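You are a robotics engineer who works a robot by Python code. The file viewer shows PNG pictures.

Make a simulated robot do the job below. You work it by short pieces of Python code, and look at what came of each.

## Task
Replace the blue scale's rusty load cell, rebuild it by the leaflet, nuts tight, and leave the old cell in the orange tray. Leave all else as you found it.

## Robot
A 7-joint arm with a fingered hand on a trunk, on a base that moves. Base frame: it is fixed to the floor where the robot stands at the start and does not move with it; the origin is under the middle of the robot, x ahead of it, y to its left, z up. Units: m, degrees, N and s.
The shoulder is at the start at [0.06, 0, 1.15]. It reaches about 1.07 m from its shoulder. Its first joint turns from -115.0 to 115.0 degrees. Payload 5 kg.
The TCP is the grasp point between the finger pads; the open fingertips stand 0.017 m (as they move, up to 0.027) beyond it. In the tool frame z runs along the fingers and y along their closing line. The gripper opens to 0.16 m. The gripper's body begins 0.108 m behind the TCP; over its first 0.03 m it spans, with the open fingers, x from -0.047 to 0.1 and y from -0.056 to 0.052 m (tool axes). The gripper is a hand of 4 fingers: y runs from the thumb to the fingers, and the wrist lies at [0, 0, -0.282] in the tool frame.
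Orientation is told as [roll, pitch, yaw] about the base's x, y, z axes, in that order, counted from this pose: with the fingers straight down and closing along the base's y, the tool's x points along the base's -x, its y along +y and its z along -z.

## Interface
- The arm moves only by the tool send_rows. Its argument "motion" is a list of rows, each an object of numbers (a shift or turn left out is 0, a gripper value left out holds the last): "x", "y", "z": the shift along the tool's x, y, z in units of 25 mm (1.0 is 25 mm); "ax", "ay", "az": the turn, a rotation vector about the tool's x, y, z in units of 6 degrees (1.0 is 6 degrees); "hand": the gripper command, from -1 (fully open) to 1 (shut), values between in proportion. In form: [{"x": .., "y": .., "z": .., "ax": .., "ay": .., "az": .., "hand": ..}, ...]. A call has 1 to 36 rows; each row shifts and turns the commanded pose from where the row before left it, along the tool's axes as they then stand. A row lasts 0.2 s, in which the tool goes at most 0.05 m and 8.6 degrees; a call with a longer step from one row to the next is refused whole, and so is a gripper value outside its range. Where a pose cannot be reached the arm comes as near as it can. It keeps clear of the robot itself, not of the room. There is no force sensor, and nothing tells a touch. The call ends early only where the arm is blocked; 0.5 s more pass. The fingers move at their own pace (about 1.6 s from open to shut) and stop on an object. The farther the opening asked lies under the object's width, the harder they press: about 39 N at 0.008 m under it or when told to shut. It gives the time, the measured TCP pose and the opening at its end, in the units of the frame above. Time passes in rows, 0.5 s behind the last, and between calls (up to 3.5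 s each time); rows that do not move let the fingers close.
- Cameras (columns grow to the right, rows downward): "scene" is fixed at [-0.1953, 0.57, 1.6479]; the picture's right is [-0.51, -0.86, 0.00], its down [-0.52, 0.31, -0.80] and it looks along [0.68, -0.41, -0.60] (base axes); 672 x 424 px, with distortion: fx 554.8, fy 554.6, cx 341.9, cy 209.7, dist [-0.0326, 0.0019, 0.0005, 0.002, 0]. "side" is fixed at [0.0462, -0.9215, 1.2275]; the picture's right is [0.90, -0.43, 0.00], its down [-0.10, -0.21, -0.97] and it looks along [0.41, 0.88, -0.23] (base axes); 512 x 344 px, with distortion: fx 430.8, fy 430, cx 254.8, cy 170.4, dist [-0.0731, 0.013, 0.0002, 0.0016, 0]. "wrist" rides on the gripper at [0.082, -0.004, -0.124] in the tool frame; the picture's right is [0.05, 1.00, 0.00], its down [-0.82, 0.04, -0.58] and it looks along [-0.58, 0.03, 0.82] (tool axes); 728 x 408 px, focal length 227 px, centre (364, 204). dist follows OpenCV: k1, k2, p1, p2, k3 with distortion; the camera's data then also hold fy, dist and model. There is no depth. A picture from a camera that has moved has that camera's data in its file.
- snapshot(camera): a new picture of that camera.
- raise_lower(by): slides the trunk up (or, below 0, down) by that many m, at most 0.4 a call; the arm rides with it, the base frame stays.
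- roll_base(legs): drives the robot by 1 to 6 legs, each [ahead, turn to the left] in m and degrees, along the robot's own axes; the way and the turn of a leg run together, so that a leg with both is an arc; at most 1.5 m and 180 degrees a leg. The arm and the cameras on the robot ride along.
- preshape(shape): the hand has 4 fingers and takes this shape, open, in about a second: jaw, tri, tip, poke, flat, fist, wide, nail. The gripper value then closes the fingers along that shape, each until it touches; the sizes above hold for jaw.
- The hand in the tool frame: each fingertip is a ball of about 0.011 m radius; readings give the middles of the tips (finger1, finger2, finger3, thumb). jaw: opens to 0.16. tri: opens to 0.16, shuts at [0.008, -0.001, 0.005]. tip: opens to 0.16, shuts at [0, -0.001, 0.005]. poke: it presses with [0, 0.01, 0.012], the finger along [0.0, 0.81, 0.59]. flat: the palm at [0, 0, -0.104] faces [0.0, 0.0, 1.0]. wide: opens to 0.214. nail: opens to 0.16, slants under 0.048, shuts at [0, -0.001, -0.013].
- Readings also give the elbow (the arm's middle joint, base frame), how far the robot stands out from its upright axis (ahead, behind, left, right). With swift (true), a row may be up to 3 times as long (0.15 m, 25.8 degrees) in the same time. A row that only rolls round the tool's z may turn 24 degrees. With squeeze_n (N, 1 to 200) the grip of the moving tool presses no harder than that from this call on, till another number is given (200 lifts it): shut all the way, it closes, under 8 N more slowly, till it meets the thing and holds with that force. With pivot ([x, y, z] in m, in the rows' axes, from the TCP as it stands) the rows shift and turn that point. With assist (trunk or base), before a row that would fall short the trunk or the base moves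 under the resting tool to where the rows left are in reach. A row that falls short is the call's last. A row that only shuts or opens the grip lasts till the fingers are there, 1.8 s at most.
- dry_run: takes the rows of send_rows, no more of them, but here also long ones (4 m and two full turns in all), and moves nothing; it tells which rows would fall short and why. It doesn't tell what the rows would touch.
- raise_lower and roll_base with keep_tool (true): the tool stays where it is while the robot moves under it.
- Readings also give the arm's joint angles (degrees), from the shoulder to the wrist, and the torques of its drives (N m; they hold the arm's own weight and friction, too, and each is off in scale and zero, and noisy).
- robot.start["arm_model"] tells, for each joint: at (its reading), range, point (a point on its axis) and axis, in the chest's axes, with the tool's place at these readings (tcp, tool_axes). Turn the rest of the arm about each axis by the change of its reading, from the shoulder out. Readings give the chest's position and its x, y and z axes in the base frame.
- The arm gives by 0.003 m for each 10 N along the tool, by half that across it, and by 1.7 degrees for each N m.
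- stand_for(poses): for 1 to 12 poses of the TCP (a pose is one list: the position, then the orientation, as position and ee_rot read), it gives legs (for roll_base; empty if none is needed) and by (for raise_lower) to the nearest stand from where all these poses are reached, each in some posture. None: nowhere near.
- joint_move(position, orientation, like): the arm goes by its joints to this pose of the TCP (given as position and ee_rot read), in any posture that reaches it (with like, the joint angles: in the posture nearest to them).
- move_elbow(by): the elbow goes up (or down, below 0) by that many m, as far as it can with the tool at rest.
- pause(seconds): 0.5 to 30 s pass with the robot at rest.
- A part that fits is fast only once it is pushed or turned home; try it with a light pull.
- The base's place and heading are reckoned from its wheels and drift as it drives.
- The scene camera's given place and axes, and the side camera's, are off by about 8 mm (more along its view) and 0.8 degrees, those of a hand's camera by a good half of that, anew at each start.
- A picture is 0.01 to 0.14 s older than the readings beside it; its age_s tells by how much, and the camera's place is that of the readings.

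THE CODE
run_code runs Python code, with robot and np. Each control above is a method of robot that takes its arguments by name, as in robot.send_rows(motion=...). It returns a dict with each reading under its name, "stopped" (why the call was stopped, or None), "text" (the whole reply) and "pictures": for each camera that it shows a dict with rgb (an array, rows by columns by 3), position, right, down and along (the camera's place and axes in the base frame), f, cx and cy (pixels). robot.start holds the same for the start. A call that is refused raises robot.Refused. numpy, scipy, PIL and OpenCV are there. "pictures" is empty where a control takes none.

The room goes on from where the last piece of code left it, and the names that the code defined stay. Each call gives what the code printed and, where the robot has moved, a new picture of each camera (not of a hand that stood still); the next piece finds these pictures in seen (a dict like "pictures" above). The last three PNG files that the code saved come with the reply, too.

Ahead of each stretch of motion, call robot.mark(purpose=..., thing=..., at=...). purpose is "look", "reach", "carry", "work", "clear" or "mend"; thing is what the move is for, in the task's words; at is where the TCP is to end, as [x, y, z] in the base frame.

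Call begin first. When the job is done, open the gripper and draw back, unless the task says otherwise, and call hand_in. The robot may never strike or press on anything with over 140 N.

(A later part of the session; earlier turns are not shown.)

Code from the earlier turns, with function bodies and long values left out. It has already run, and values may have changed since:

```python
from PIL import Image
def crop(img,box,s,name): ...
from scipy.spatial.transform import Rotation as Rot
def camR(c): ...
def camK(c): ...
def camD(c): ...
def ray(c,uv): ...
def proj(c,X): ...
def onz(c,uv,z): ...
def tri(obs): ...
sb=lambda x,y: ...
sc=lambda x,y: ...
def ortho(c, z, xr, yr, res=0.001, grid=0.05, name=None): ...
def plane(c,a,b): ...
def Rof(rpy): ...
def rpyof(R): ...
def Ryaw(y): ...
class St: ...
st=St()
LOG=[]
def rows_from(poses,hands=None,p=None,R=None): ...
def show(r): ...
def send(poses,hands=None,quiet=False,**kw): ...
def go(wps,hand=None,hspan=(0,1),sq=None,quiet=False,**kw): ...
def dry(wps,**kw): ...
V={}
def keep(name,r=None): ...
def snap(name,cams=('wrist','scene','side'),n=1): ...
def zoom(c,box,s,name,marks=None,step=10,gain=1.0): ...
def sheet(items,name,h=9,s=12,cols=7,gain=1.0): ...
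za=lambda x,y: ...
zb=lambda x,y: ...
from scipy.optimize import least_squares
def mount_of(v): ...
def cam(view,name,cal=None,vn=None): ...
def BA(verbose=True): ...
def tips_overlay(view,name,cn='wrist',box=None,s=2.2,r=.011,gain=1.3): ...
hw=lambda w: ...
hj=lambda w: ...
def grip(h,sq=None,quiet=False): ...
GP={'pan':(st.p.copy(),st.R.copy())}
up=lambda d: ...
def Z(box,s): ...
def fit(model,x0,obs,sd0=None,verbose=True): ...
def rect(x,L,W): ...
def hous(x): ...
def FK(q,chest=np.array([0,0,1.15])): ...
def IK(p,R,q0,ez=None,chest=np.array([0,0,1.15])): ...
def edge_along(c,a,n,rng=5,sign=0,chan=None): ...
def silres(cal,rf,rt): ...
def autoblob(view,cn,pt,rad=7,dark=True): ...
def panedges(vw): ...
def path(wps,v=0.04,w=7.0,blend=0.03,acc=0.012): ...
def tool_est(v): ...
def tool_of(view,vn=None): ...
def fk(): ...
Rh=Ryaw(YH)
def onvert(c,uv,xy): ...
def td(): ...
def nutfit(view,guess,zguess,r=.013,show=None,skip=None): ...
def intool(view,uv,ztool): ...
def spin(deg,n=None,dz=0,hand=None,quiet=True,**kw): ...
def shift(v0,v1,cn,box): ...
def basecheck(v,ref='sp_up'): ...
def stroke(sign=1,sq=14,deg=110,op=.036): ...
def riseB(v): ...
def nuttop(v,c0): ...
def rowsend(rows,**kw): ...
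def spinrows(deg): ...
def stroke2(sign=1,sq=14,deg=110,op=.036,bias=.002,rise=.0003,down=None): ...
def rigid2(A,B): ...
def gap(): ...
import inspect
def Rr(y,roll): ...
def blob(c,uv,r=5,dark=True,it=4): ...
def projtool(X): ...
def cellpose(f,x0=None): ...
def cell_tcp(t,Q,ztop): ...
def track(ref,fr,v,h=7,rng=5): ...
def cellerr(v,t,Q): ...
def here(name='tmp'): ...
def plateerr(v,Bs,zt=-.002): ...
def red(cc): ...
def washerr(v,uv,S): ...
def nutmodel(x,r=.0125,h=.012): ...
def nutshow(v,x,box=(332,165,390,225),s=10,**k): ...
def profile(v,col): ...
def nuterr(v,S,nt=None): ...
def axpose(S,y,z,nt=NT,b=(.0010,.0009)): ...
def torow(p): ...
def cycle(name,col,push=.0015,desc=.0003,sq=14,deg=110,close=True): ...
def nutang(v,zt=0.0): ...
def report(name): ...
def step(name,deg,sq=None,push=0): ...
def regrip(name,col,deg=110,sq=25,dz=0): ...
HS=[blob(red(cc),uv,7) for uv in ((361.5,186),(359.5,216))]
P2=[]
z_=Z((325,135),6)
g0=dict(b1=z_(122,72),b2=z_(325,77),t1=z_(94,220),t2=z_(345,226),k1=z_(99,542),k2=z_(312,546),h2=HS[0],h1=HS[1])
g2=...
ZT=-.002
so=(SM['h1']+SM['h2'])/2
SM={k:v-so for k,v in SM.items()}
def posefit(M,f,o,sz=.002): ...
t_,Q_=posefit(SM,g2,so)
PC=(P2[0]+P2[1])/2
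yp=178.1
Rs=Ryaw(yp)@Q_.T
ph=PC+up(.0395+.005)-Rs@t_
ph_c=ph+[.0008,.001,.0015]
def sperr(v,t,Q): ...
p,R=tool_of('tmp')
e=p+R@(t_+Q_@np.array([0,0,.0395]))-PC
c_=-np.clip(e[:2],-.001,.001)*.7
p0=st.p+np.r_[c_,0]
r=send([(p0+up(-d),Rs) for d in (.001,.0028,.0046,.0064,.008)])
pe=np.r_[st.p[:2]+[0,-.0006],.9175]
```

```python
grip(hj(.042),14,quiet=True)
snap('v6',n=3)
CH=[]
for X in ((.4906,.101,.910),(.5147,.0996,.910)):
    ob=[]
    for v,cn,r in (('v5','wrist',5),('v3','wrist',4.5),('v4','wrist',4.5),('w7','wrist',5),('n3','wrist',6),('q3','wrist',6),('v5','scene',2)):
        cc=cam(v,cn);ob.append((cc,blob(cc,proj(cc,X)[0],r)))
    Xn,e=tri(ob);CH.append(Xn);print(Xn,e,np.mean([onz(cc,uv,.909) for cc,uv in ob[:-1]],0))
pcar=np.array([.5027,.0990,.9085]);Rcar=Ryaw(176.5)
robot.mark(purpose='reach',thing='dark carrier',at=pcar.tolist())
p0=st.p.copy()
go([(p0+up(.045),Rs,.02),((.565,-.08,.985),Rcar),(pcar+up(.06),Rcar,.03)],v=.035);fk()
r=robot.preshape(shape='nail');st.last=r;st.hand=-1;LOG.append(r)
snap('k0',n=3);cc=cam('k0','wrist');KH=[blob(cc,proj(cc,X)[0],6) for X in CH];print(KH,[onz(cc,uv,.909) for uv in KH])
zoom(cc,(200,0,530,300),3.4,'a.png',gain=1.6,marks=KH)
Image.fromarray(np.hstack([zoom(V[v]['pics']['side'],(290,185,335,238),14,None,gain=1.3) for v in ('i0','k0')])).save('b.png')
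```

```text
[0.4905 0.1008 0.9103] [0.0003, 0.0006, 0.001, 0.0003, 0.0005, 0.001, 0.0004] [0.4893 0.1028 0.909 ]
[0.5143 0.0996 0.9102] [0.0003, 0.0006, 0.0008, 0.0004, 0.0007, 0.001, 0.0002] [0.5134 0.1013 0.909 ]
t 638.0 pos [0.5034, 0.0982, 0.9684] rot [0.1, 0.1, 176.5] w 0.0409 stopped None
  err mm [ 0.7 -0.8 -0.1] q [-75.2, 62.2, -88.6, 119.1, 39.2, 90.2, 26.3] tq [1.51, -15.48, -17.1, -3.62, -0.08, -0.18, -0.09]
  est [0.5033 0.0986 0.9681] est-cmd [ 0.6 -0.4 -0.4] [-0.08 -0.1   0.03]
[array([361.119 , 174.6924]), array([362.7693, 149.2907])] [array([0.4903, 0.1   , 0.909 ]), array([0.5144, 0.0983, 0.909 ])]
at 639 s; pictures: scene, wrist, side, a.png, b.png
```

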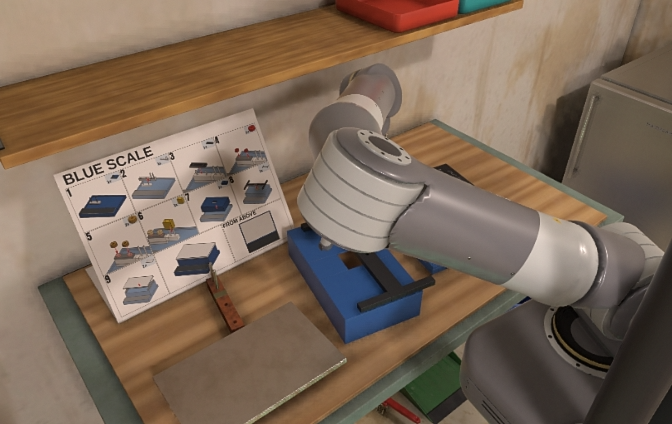

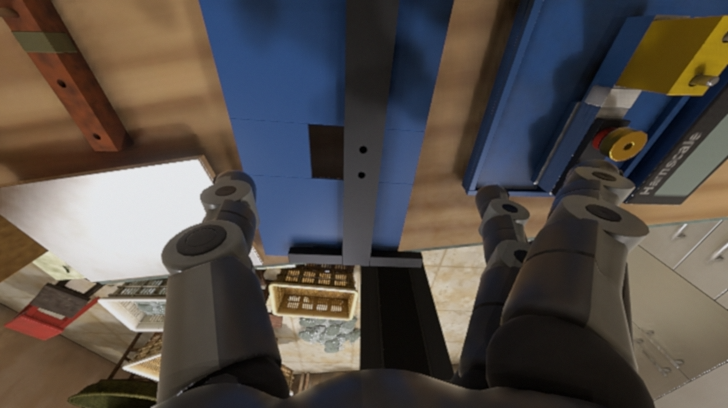

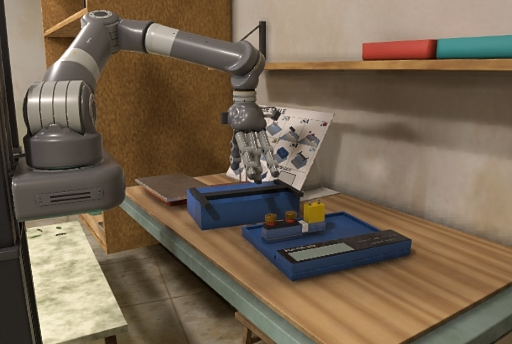

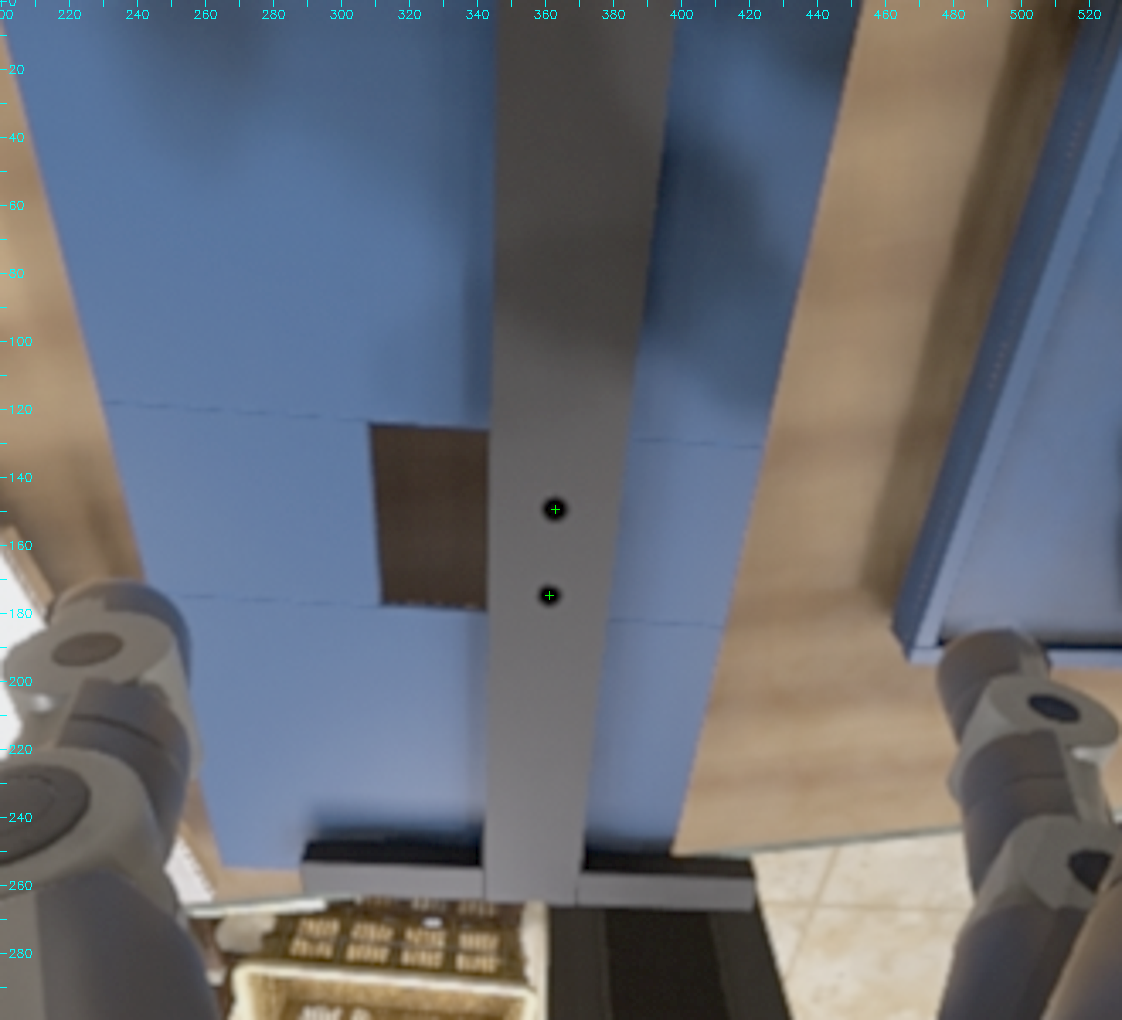

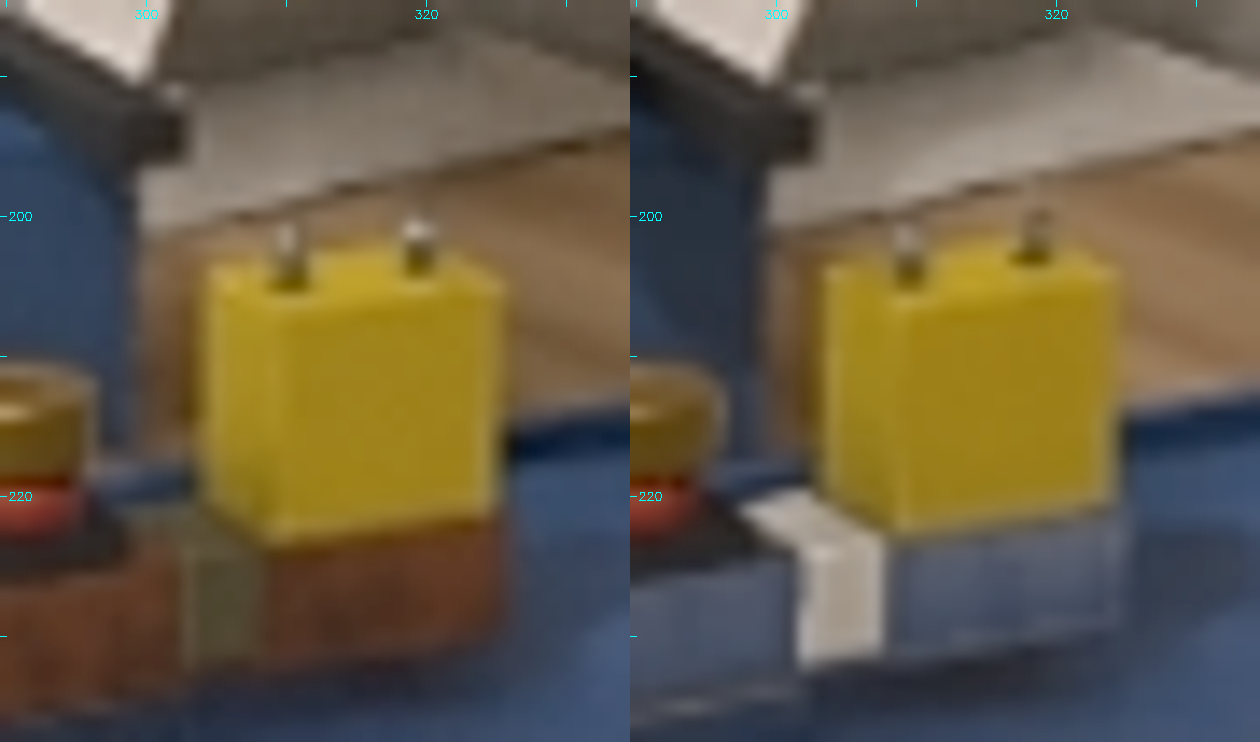

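```python
pcar=np.array([.5024,.0968,.9082]);Rcar=Ryaw(176.3)
go([(pcar+up(.018),Rcar,.007),(pcar,Rcar,.004)],hand=hj(.045),hspan=(0,.45),sq=20);fk();print(st.last['fingertips'])
snap('k1',n=3);cc=cam('k1','wrist');KH=[blob(cc,proj(cc,X)[0],7) for X in ((.4906,.1,.91),(.5146,.0983,.91))];print(KH)
for zt in (-.001,-.003,-.005): a,b=intool('k1',KH[0],zt),intool('k1',KH[1],zt);print('  ',zt,a,b,np.linalg.norm(a-b).round(4))
zoom(cc,(260,100,470,330),4.6,'a.png',gain=1.6,marks=KH)
zoom(V['k1']['pics']['side'],(215,160,295,215),12,'b.png',gain=1.4)
```

```text
t 641.6 pos [0.5008, 0.0962, 0.9068] rot [0.0, -0.1, 176.1] w 0.046 stopped None
  err mm [-1.6 -0.6 -1.4] q [-72.8, 66.8, -82.4, 120.8, 48.2, 85.8, 25.2] tq [0.41, -15.73, -18.24, -2.67, 0.01, -0.34, -0.03]
  est [0.5017 0.0965 0.907 ] est-cmd [-0.7 -0.3 -1.2] [ 0.02  0.07 -0.19]
[[0.0292, 0.1206, -0.0121], [0.0001, 0.0274, -0.0133], [-0.0294, 0.1225, -0.0123], [-0.0005, -0.0352, -0.0095]]
[array([358.6274, 216.3491]), array([360.2516, 186.0483])]
   -0.001 [-0.0136 -0.0031 -0.001 ] [ 0.0108 -0.0031 -0.001 ] 0.0244
   -0.003 [-0.012  -0.0032 -0.003 ] [ 0.012  -0.0031 -0.003 ] 0.024
   -0.005 [-0.0104 -0.0032 -0.005 ] [ 0.0131 -0.0032 -0.005 ] 0.0236
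at 642 s; pictures: scene, wrist, side, a.png, b.png
```

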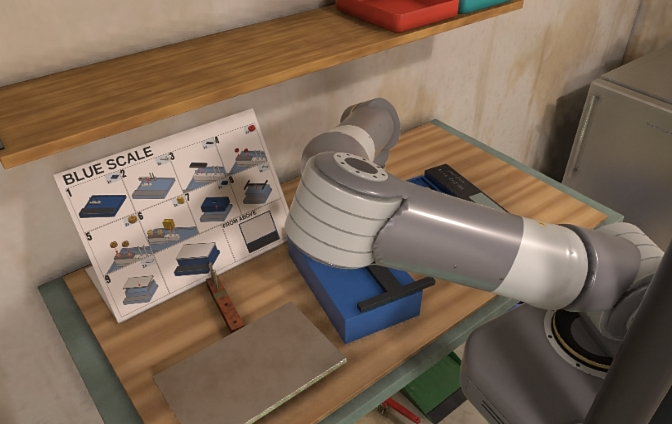

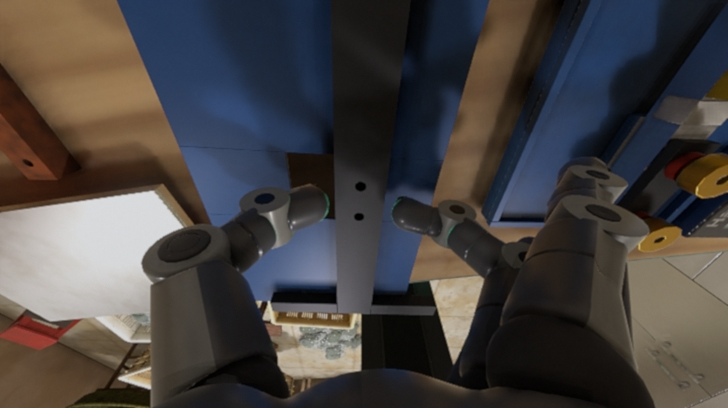

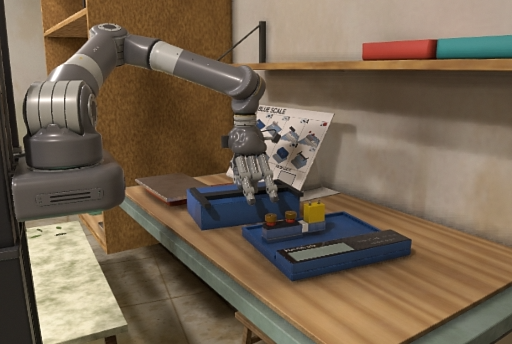

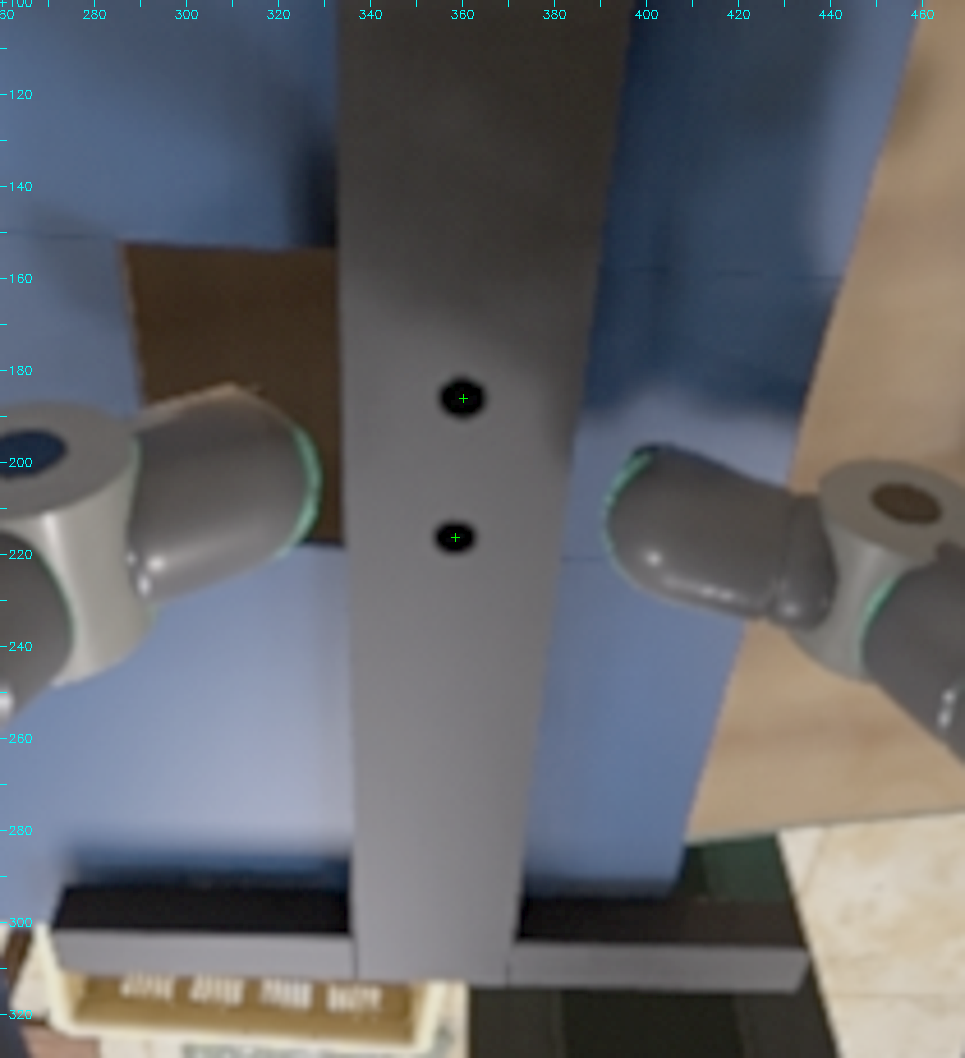

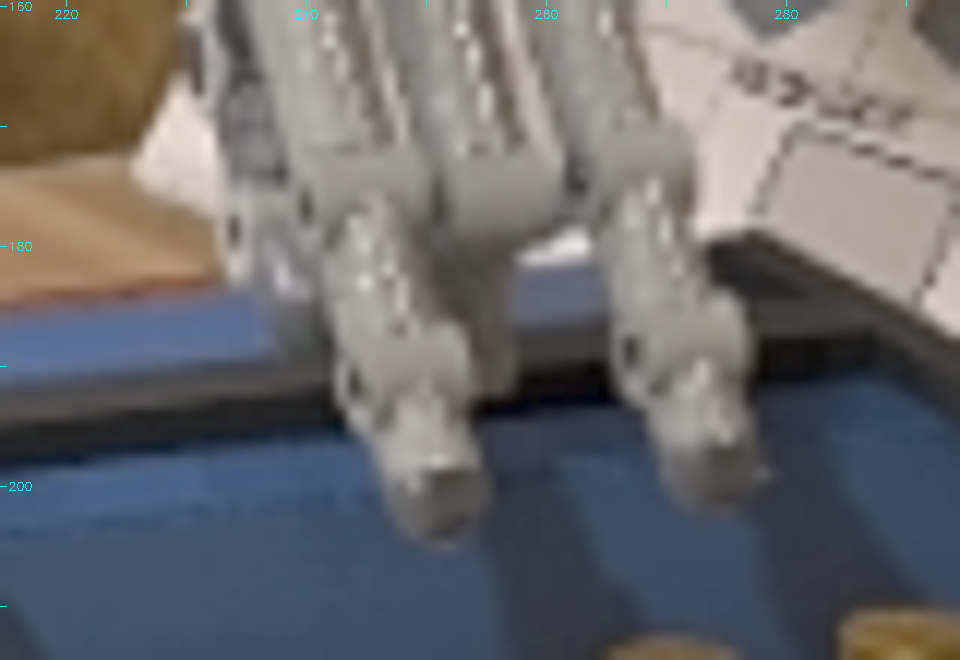

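```python
grip(1,15);fk()
snap('k2',cams=('wrist',),n=2)
robot.mark(purpose='carry',thing='dark carrier',at=[.55,-.42,.84])
r=send([(pcar+up(d),st.R) for d in (.001,.004,.008,.012,.015)]);print(r['fingertips'],gap());fk()
snap('k3',n=3)
for v in ('k2','k3'): print(v,[blob(cam(v,'wrist'),uv,7) for uv in KH])
Image.fromarray(np.hstack([zoom(cam(v,'wrist'),(260,0,460,330),3,None,gain=1.6,marks=KH) for v in ('k1','k3')])).save('a.png')
zoom(V['k3']['pics']['side'],(180,160,315,225),9,'b.png',gain=1.4)
```

```text
t 643.5 pos [0.5009, 0.0962, 0.9071] rot [0.0, 0.0, 176.1] w 0.0202 stopped None
  err mm [-1.5 -0.6 -1.1] q [-72.8, 66.8, -82.4, 120.8, 48.2, 85.8, 25.2] tq [0.98, -16.14, -18.36, -2.55, -0.11, -0.38, -0.02]
  tips [[0.0297, 0.1114, -0.0053], [-0.0003, 0.0188, -0.0109], [-0.0308, 0.1099, -0.0022], [0.0002, -0.0275, -0.0132]]
  est [0.5017 0.0965 0.9072] est-cmd [-0.7 -0.3 -1. ] [ 0.02  0.02 -0.19]
t 645.5 pos [0.5022, 0.096, 0.922] rot [0.0, -0.1, 176.1] w 0.0194 stopped None
  err mm [-0.2 -0.8 -1.2] q [-73.4, 65.7, -84.3, 120.5, 45.8, 87.2, 25.3] tq [1.46, -15.87, -18.85, -2.78, 0.01, -0.3, -0.11]
[[0.0307, 0.095, 0.0048], [-0.0003, 0.0188, -0.0109], [-0.0298, 0.0952, 0.0038], [0.0002, -0.0275, -0.0132]] 0.023700000000000002
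  est [0.502  0.0965 0.9222] est-cmd [-0.4 -0.3 -1. ] [ 0.03  0.03 -0.18]
k2 [array([357.9354, 216.1526]), array([359.5465, 185.8023])]
k3 [array([357.8027, 215.9532]), array([359.4617, 185.5201])]
at 646 s; pictures: scene, wrist, side, a.png, b.png
```

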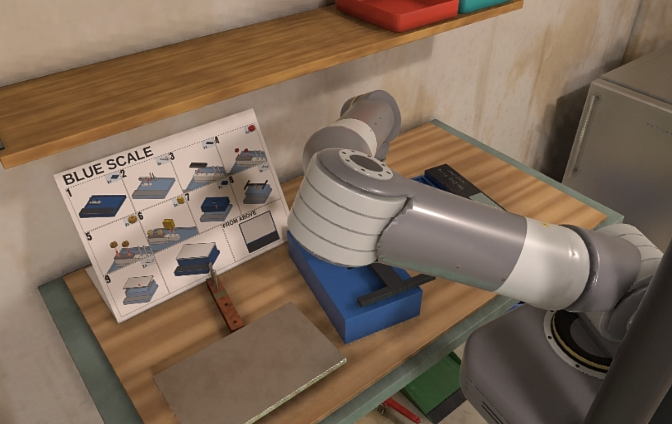

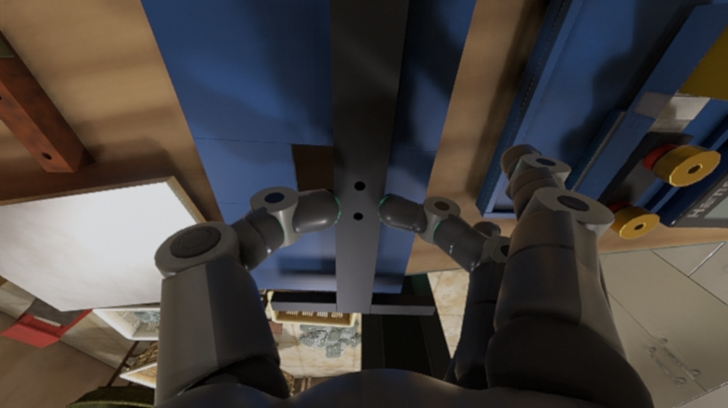

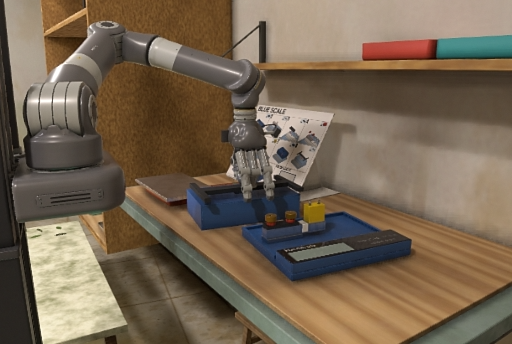

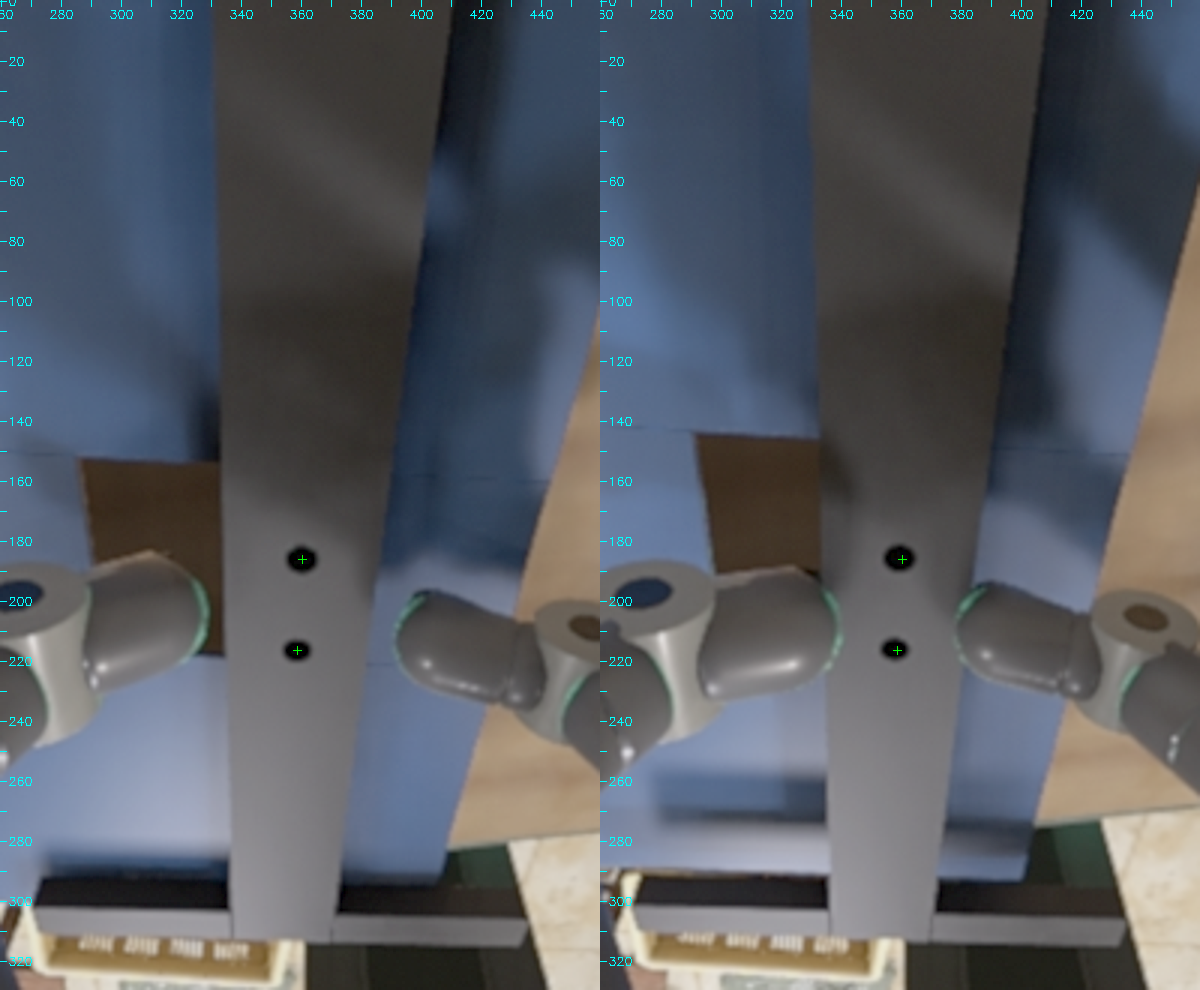

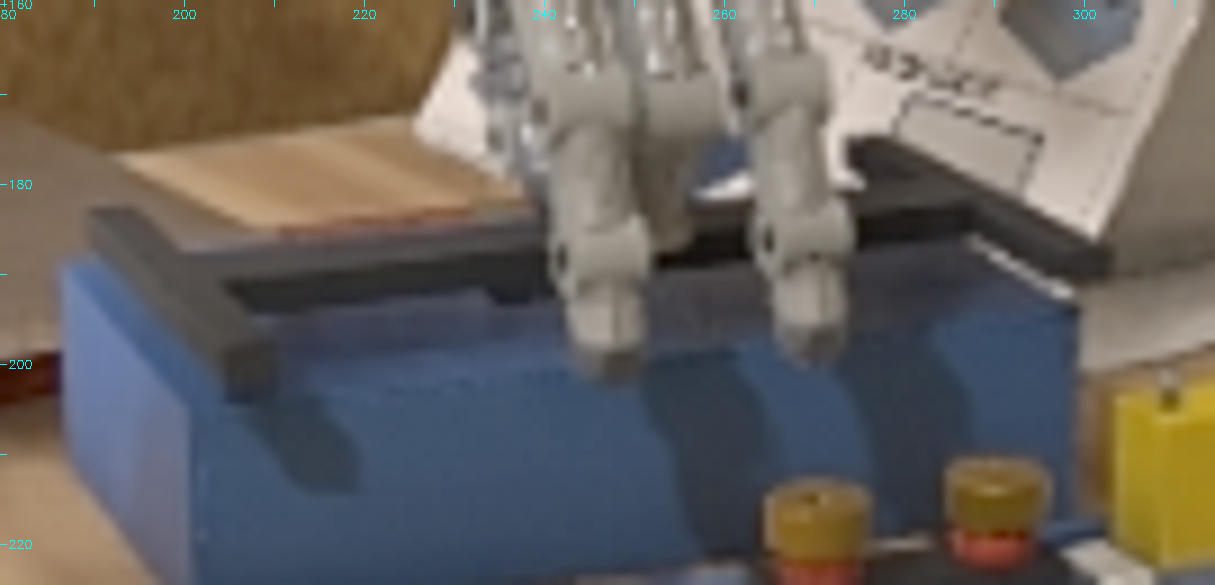

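```python
pk=np.array([.540,-.432,.8425]);Rk=Ryaw(178)
go([(pcar+up(.07),Rcar,.02),((.51,.03,.99),Rcar),((.535,-.36,.98),Rk),(pk+up(.06),Rk,.03),(pk+up(.012),Rk,.015),(pk+up(.003),Rk,.005)],v=.04);fk();print(st.last['fingertips'])
snap('k4',n=3);print([blob(cam('k4','wrist'),uv,7) for uv in KH])
zoom(V['k4']['pics']['side'],(300,230,490,344),6.5,'b.png',gain=1.3)
```

```text
t 651.1 pos [0.5404, -0.433, 0.8425] rot [-0.2, -0.1, 177.9] w 0.0194 stopped None
  err mm [ 0.4 -1.  -3. ] q [6.5, 71.9, -63.6, 80.3, 42.8, 81.3, -9.1] tq [0.17, -26.07, -18.45, -3.6, 0.09, -0.43, -0.07]
  est [ 0.5397 -0.4329  0.8428] est-cmd [-0.3 -0.9 -2.7] [ 0.11  0.07 -0.08]
[[0.0307, 0.095, 0.0048], [-0.0003, 0.0188, -0.0109], [-0.0298, 0.0952, 0.0038], [0.0002, -0.0275, -0.0132]]
[array([357.7338, 215.5587]), array([359.1825, 185.4157])]
at 651 s; pictures: scene, wrist, side, b.png
```

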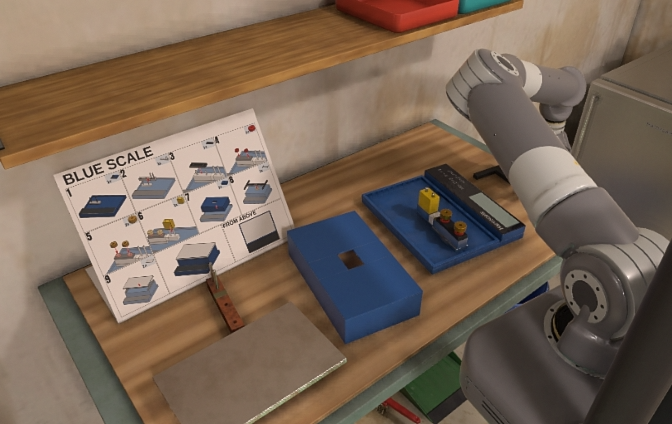

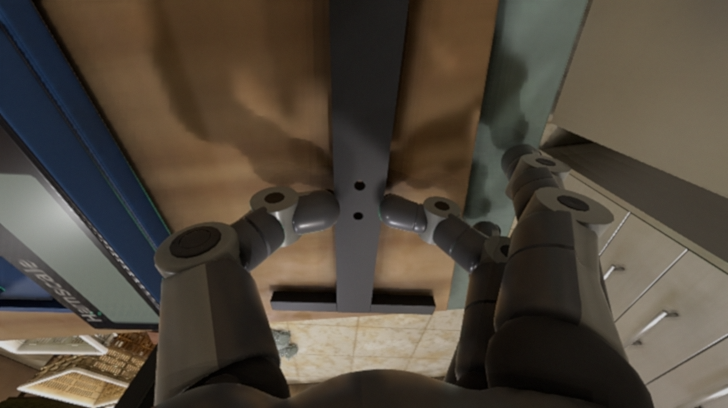

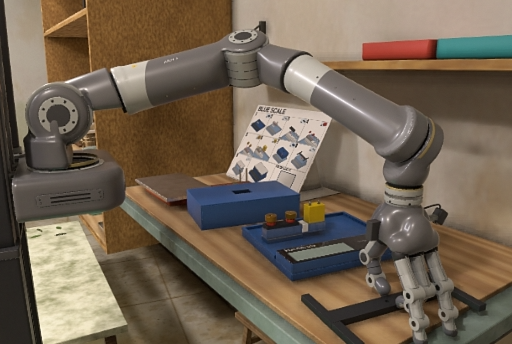

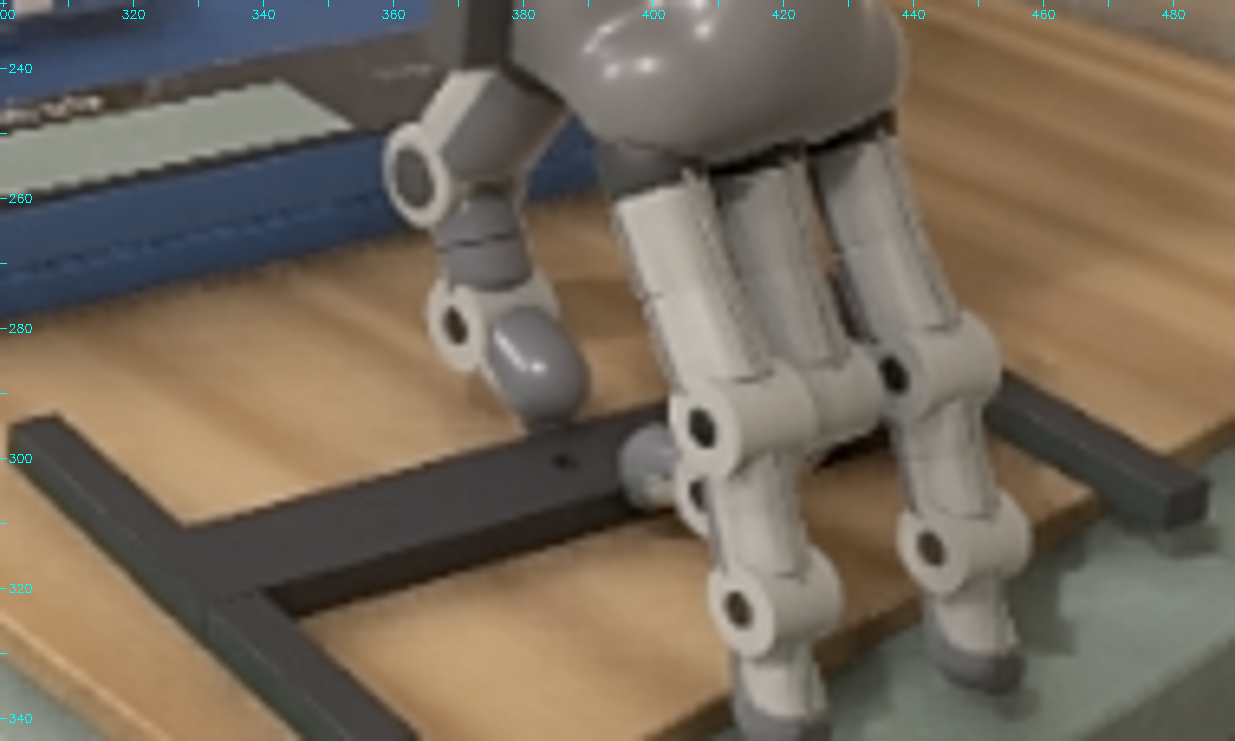

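```python
go([(pk+up(.0003),Rk,.002)]);fk()
grip(hj(.045),quiet=True);snap('k5',n=3);print([blob(cam('k5','wrist'),uv,7) for uv in KH],tool_of('k5')[0])
for v in ('h_grip','h_up','h_grip2','h_up2','h_grip3','h_up3','h_p0','h_p1','h_p2'):
    p,R=tool_of(v);T=V[v]['tips'];print(v,'cmd',V[v]['pc'].round(4),rpyof(V[v]['Rc']).round(1),'est',p.round(4),'\n    f2',(p+R@T[1]).round(4),'thumb',(p+R@T[3]).round(4),'tool',T[[0,1,2,3]].round(4).tolist())
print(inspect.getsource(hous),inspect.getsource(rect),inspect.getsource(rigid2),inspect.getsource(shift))
zoom(V['k5']['pics']['scene'],(275,155,535,350),5,'a.png',gain=1.5)
Image.fromarray(np.vstack([zoom(cam(v,'wrist'),(0,0,728,408),1.6,None,gain=1.3,step=20) for v in ('h_grip3','h_p0')])).save('b.png')
```

```text
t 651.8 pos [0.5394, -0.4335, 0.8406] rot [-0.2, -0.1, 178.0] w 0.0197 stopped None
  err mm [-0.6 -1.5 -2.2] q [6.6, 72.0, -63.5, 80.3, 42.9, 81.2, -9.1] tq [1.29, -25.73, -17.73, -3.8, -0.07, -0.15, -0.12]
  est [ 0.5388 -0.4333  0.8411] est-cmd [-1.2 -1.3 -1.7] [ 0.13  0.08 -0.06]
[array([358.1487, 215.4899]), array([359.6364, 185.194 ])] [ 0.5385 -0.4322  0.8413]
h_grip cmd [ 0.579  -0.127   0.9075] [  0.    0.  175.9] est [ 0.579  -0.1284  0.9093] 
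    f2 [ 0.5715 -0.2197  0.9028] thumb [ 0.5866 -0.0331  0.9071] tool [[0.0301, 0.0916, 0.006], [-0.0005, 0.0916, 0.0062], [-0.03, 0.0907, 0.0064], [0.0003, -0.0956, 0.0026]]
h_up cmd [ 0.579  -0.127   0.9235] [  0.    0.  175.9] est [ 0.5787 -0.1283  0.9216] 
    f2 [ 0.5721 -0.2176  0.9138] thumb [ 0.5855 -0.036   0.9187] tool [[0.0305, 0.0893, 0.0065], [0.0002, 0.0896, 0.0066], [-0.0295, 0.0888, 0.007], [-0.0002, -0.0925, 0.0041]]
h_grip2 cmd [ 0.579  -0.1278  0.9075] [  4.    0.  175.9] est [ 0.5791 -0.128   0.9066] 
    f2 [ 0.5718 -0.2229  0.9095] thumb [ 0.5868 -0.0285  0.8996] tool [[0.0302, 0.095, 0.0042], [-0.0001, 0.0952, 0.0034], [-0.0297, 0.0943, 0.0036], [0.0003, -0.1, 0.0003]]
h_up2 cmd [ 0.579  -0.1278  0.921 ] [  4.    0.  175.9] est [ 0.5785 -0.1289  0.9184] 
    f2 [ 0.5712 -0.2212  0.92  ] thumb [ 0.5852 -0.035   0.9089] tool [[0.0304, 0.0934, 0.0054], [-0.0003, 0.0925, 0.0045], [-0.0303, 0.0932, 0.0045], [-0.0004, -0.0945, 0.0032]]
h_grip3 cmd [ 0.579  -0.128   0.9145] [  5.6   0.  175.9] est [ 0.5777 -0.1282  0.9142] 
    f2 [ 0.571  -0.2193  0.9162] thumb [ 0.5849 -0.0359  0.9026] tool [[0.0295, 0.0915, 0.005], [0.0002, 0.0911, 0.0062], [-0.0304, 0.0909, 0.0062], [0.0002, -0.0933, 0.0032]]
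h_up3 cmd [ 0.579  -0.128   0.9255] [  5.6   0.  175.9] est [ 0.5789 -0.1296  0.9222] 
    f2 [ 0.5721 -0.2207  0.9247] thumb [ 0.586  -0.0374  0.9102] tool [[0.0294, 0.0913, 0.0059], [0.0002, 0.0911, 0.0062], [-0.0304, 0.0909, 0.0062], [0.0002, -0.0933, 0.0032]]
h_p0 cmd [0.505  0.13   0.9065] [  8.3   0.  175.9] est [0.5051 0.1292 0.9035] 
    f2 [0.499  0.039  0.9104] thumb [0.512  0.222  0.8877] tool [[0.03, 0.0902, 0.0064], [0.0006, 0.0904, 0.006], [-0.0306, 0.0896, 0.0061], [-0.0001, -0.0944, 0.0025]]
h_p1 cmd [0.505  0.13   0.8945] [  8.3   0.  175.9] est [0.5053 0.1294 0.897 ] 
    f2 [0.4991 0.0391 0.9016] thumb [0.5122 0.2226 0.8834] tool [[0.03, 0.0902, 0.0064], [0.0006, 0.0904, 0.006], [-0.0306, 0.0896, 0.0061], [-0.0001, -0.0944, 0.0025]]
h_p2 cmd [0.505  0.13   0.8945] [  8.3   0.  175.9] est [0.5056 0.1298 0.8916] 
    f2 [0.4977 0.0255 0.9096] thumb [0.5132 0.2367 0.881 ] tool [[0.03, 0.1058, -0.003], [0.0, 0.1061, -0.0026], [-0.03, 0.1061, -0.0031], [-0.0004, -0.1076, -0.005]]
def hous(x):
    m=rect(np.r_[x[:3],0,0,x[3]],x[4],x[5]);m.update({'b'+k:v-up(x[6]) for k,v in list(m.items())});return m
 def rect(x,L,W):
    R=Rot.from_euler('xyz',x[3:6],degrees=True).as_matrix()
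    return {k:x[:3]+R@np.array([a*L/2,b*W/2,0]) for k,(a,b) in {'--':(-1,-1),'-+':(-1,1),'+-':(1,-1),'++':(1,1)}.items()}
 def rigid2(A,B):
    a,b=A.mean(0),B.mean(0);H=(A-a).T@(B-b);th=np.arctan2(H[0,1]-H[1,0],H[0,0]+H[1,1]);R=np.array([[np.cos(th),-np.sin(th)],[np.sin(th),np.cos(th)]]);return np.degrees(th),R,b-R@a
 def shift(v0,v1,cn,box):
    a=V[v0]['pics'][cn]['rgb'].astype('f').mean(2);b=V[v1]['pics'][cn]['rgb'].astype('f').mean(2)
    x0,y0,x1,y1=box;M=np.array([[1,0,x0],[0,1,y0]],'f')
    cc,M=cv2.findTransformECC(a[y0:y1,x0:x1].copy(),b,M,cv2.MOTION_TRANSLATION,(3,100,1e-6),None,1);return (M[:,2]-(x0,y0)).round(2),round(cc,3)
at 653 s; pictures: scene, wrist, side, a.png, b.png
```

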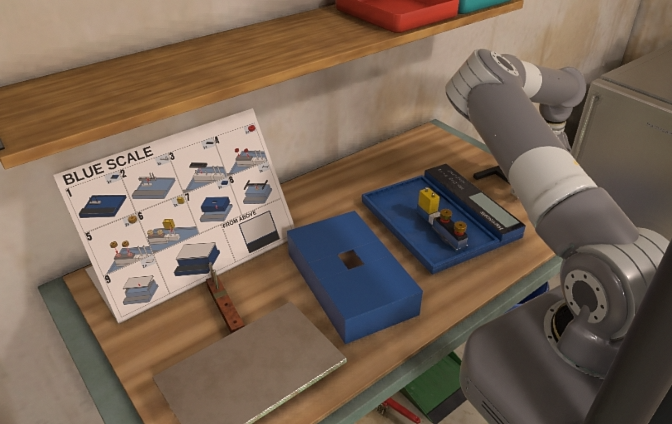

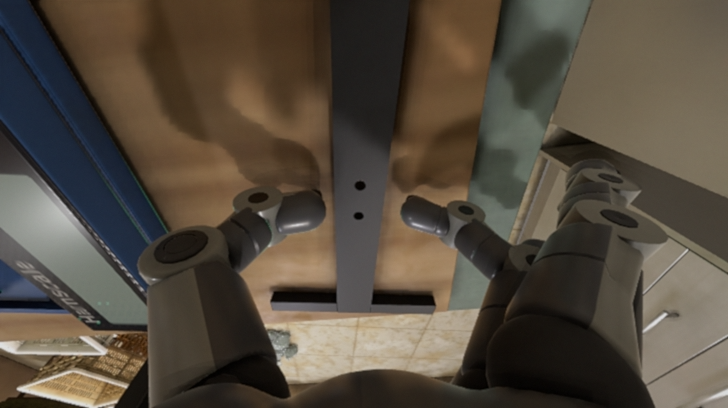

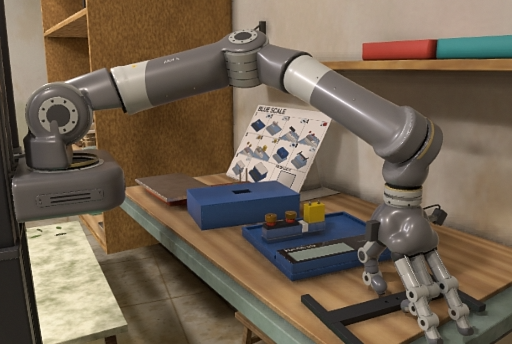

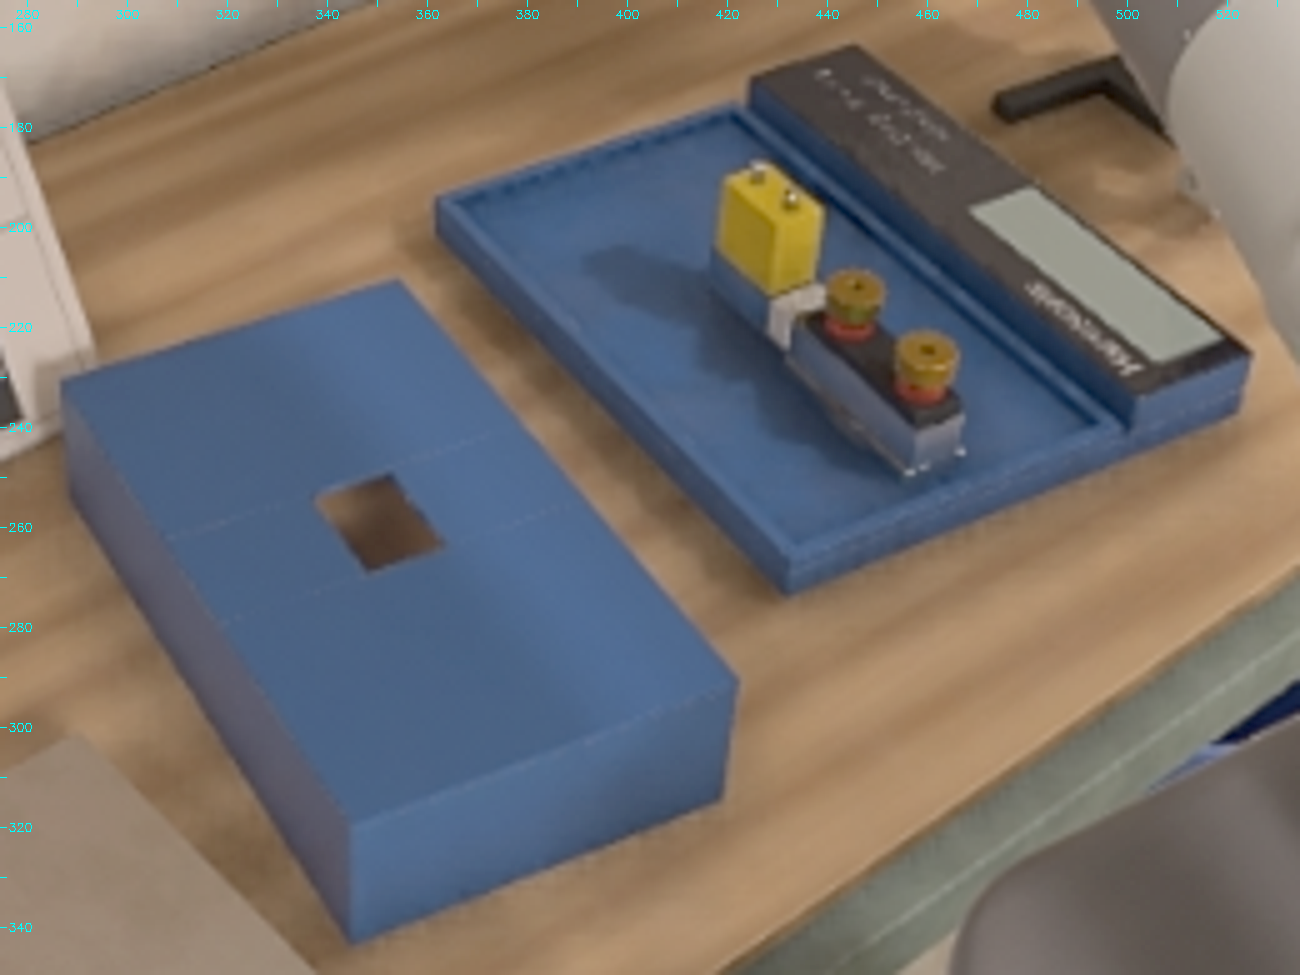

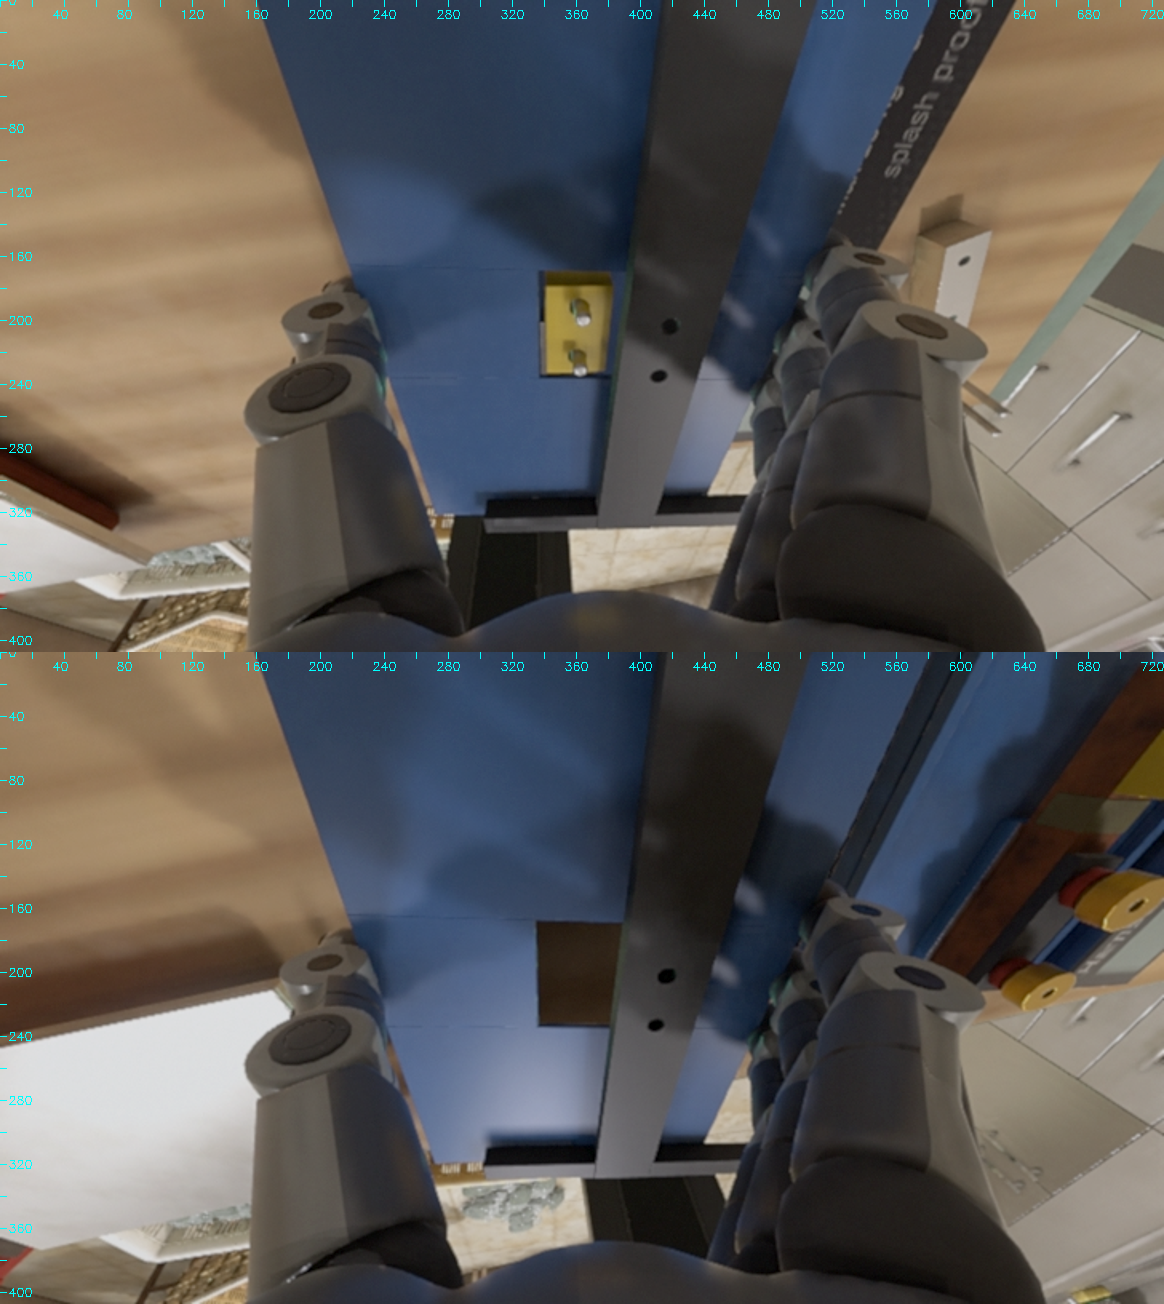

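```python
print(st.p, rpyof(st.R), st.hand)
print(list(V.keys()))
print(GP.keys())
```

```text
[ 0.54   -0.432   0.8428] [  0.   0. 178.] 0.4375
['a1', 'a2', 's0', 'a3', 'pan_grip', 'pan_up', 'pan_grip2', 'pan_up2', 'pan_rel', 'pan_grip3', 'pan_up3', 'pan_grip4', 'pan_up4', 'pan_l', 'pan_grip5', 'pan_up5', 'pan_up6', 'pan_up7', 'pan_t0', 'pan_t1', 'pan_t2', 'h0', 'h1', 'h_grip', 'h_up', 'h2', 'h_grip2', 'h_up2', 'h_grip3', 'h_up3', 'h_p0', 'h_p1', 'h_p2', 'i0', 'sp0', 'sp_grip', 'sp_up', 'sp_p', 'sp_p2', 'nB0', 'nB1', 'nB2', 'nB3', 'nB4', 'nB5', 'nB6', 'nB7', 'nB8', 'nB9', 'nB10', 'nB11', 'nB12', 'nB13', 'nB14', 'nB15', 'nB16', 'nB_p0', 'nB_p1', 'nB_p2', 'nA0', 'nA1', 'm0', 'm1', 'm2', 'm3', 'm4', 'nA2', 'nA3', 'nA4', 'nA5', 'nA6', 'nA7', 'nA8', 'nA9', 'nA10', 'nA11', 'nA12', 'nA13', 'nA14', 'nA_u', 'nA_p1', 'nA_p2', 'w0', 'w1', 'w2', 'w3', 'w4', 'w5', 'w6', 'w7', 'c0', 'c1', 'c2', 'c3', 'c4', 'n0', 'n1', 'n2', 'n3', 'tmp', 'n4', 'n5', 'n6', 'p0', 'p1', 'p2', 'p3', 'p4', 'p5', 'p6', 'q0', 'q0b', 'p7', 'p8', 'p9', 'q1', 'q2', 'q3', 'q4', 'q5', 'q6', 'q7', 'q8', 'q9', 't0', 't1', 't2', 't3', 't4', 't5', 't6', 't7', 'tB0', 'tB1', 'tB2', 'tB3', 'tB4', 'tB5', 'tB6', 'tB7', 'tB8', 'tB9', 'tB10', 'tB11', 'tB12', 'tB13', 'tB14', 'tB15', 'tB16', 'tB17', 'tB18', 'tB19', 'tB20', 'tB21', 'tB22', 'tB23', 'tB24', 'tB25', 'tB26', 'tB27', 'u1', 'u2', 'u3', 'u4', 'u5', 'uA0', 'uA1', 'uA2', 'uA3', 'uA4', 'uA5', 'uA6', 'uA7', 'uA8', 'uA9', 'uA10', 'uA11', 'uA12', 'uA13', 'uA14', 'uA15', 'uA16', 'uA17', 'uA18', 'uA19', 'uA20', 'uA21', 'uA22', 'uA23', 'uA24', 'uA25', 'uA26', 'v0', 'v1', 'v2', 'v3', 'v4', 'v5', 'v6', 'k0', 'k1', 'k2', 'k3', 'k4', 'k5']
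dict_keys(['pan', 'panT', 'housing', 'housingT', 'spacer', 'spacerT', 'washA', 'old', 'oldpark', 'new'])
at 653 s; pictures: none, as the robot has not moved
```

```python
snap('hs0',('scene','side','wrist'),n=4)
zoom(V['hs0']['pics']['scene'],(200,150,560,400),3.4,'a.png',gain=1.2)
zoom(V['hs0']['pics']['side'],(120,170,480,344),3.4,'b.png',gain=1.2)
for k in ['h_grip3','h_up3','h_p0','h_p1','h_p2']:
    v=V[k];print(k,v['p'],rpyof(v['R']),v.get('pc'),rpyof(v['Rc']) if 'Rc' in v else None,v['tips'][[1,3]])
print(GP['housing'],GP['housingT'])
```

```text
h_grip3 [ 0.5774 -0.1288  0.914 ] [  5.2   0.1 175.7] [ 0.579  -0.128   0.9145] [  5.6   0.  175.9] [[ 0.0002  0.0911  0.0062]
 [ 0.0002 -0.0933  0.0032]]
h_up3 [ 0.5793 -0.1297  0.9222] [  5.5   0.  175.7] [ 0.579  -0.128   0.9255] [  5.6   0.  175.9] [[ 0.0002  0.0911  0.0062]
 [ 0.0002 -0.0933  0.0032]]
h_p0 [0.5046 0.1289 0.903 ] [  8.1  -0.1 175.7] [0.505  0.13   0.9065] [  8.3   0.  175.9] [[ 0.0006  0.0904  0.006 ]
 [-0.0001 -0.0944  0.0025]]
h_p1 [0.5053 0.1299 0.8971] [  6.7   0.  175.7] [0.505  0.13   0.8945] [  8.3   0.  175.9] [[ 0.0006  0.0904  0.006 ]
 [-0.0001 -0.0944  0.0025]]
h_p2 [0.5057 0.1295 0.891 ] [  8.3   0.  175.7] [0.505  0.13   0.8945] [  8.3   0.  175.9] [[ 0.      0.1061 -0.0026]
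 [-0.0004 -0.1076 -0.005 ]]
(array([ 0.579 , -0.127 ,  0.9075]), array([[ 0.9974, -0.0715,  0.    ],
       [-0.0715, -0.9974,  0.    ],
       [ 0.    ,  0.    , -1.    ]])) (array([0.505 , 0.13  , 0.8945]), array([[ 0.9974, -0.0707, -0.0103],
       [-0.0715, -0.987 , -0.144 ],
       [ 0.    ,  0.1444, -0.9895]]))
at 653 s; pictures: a.png, b.png
```

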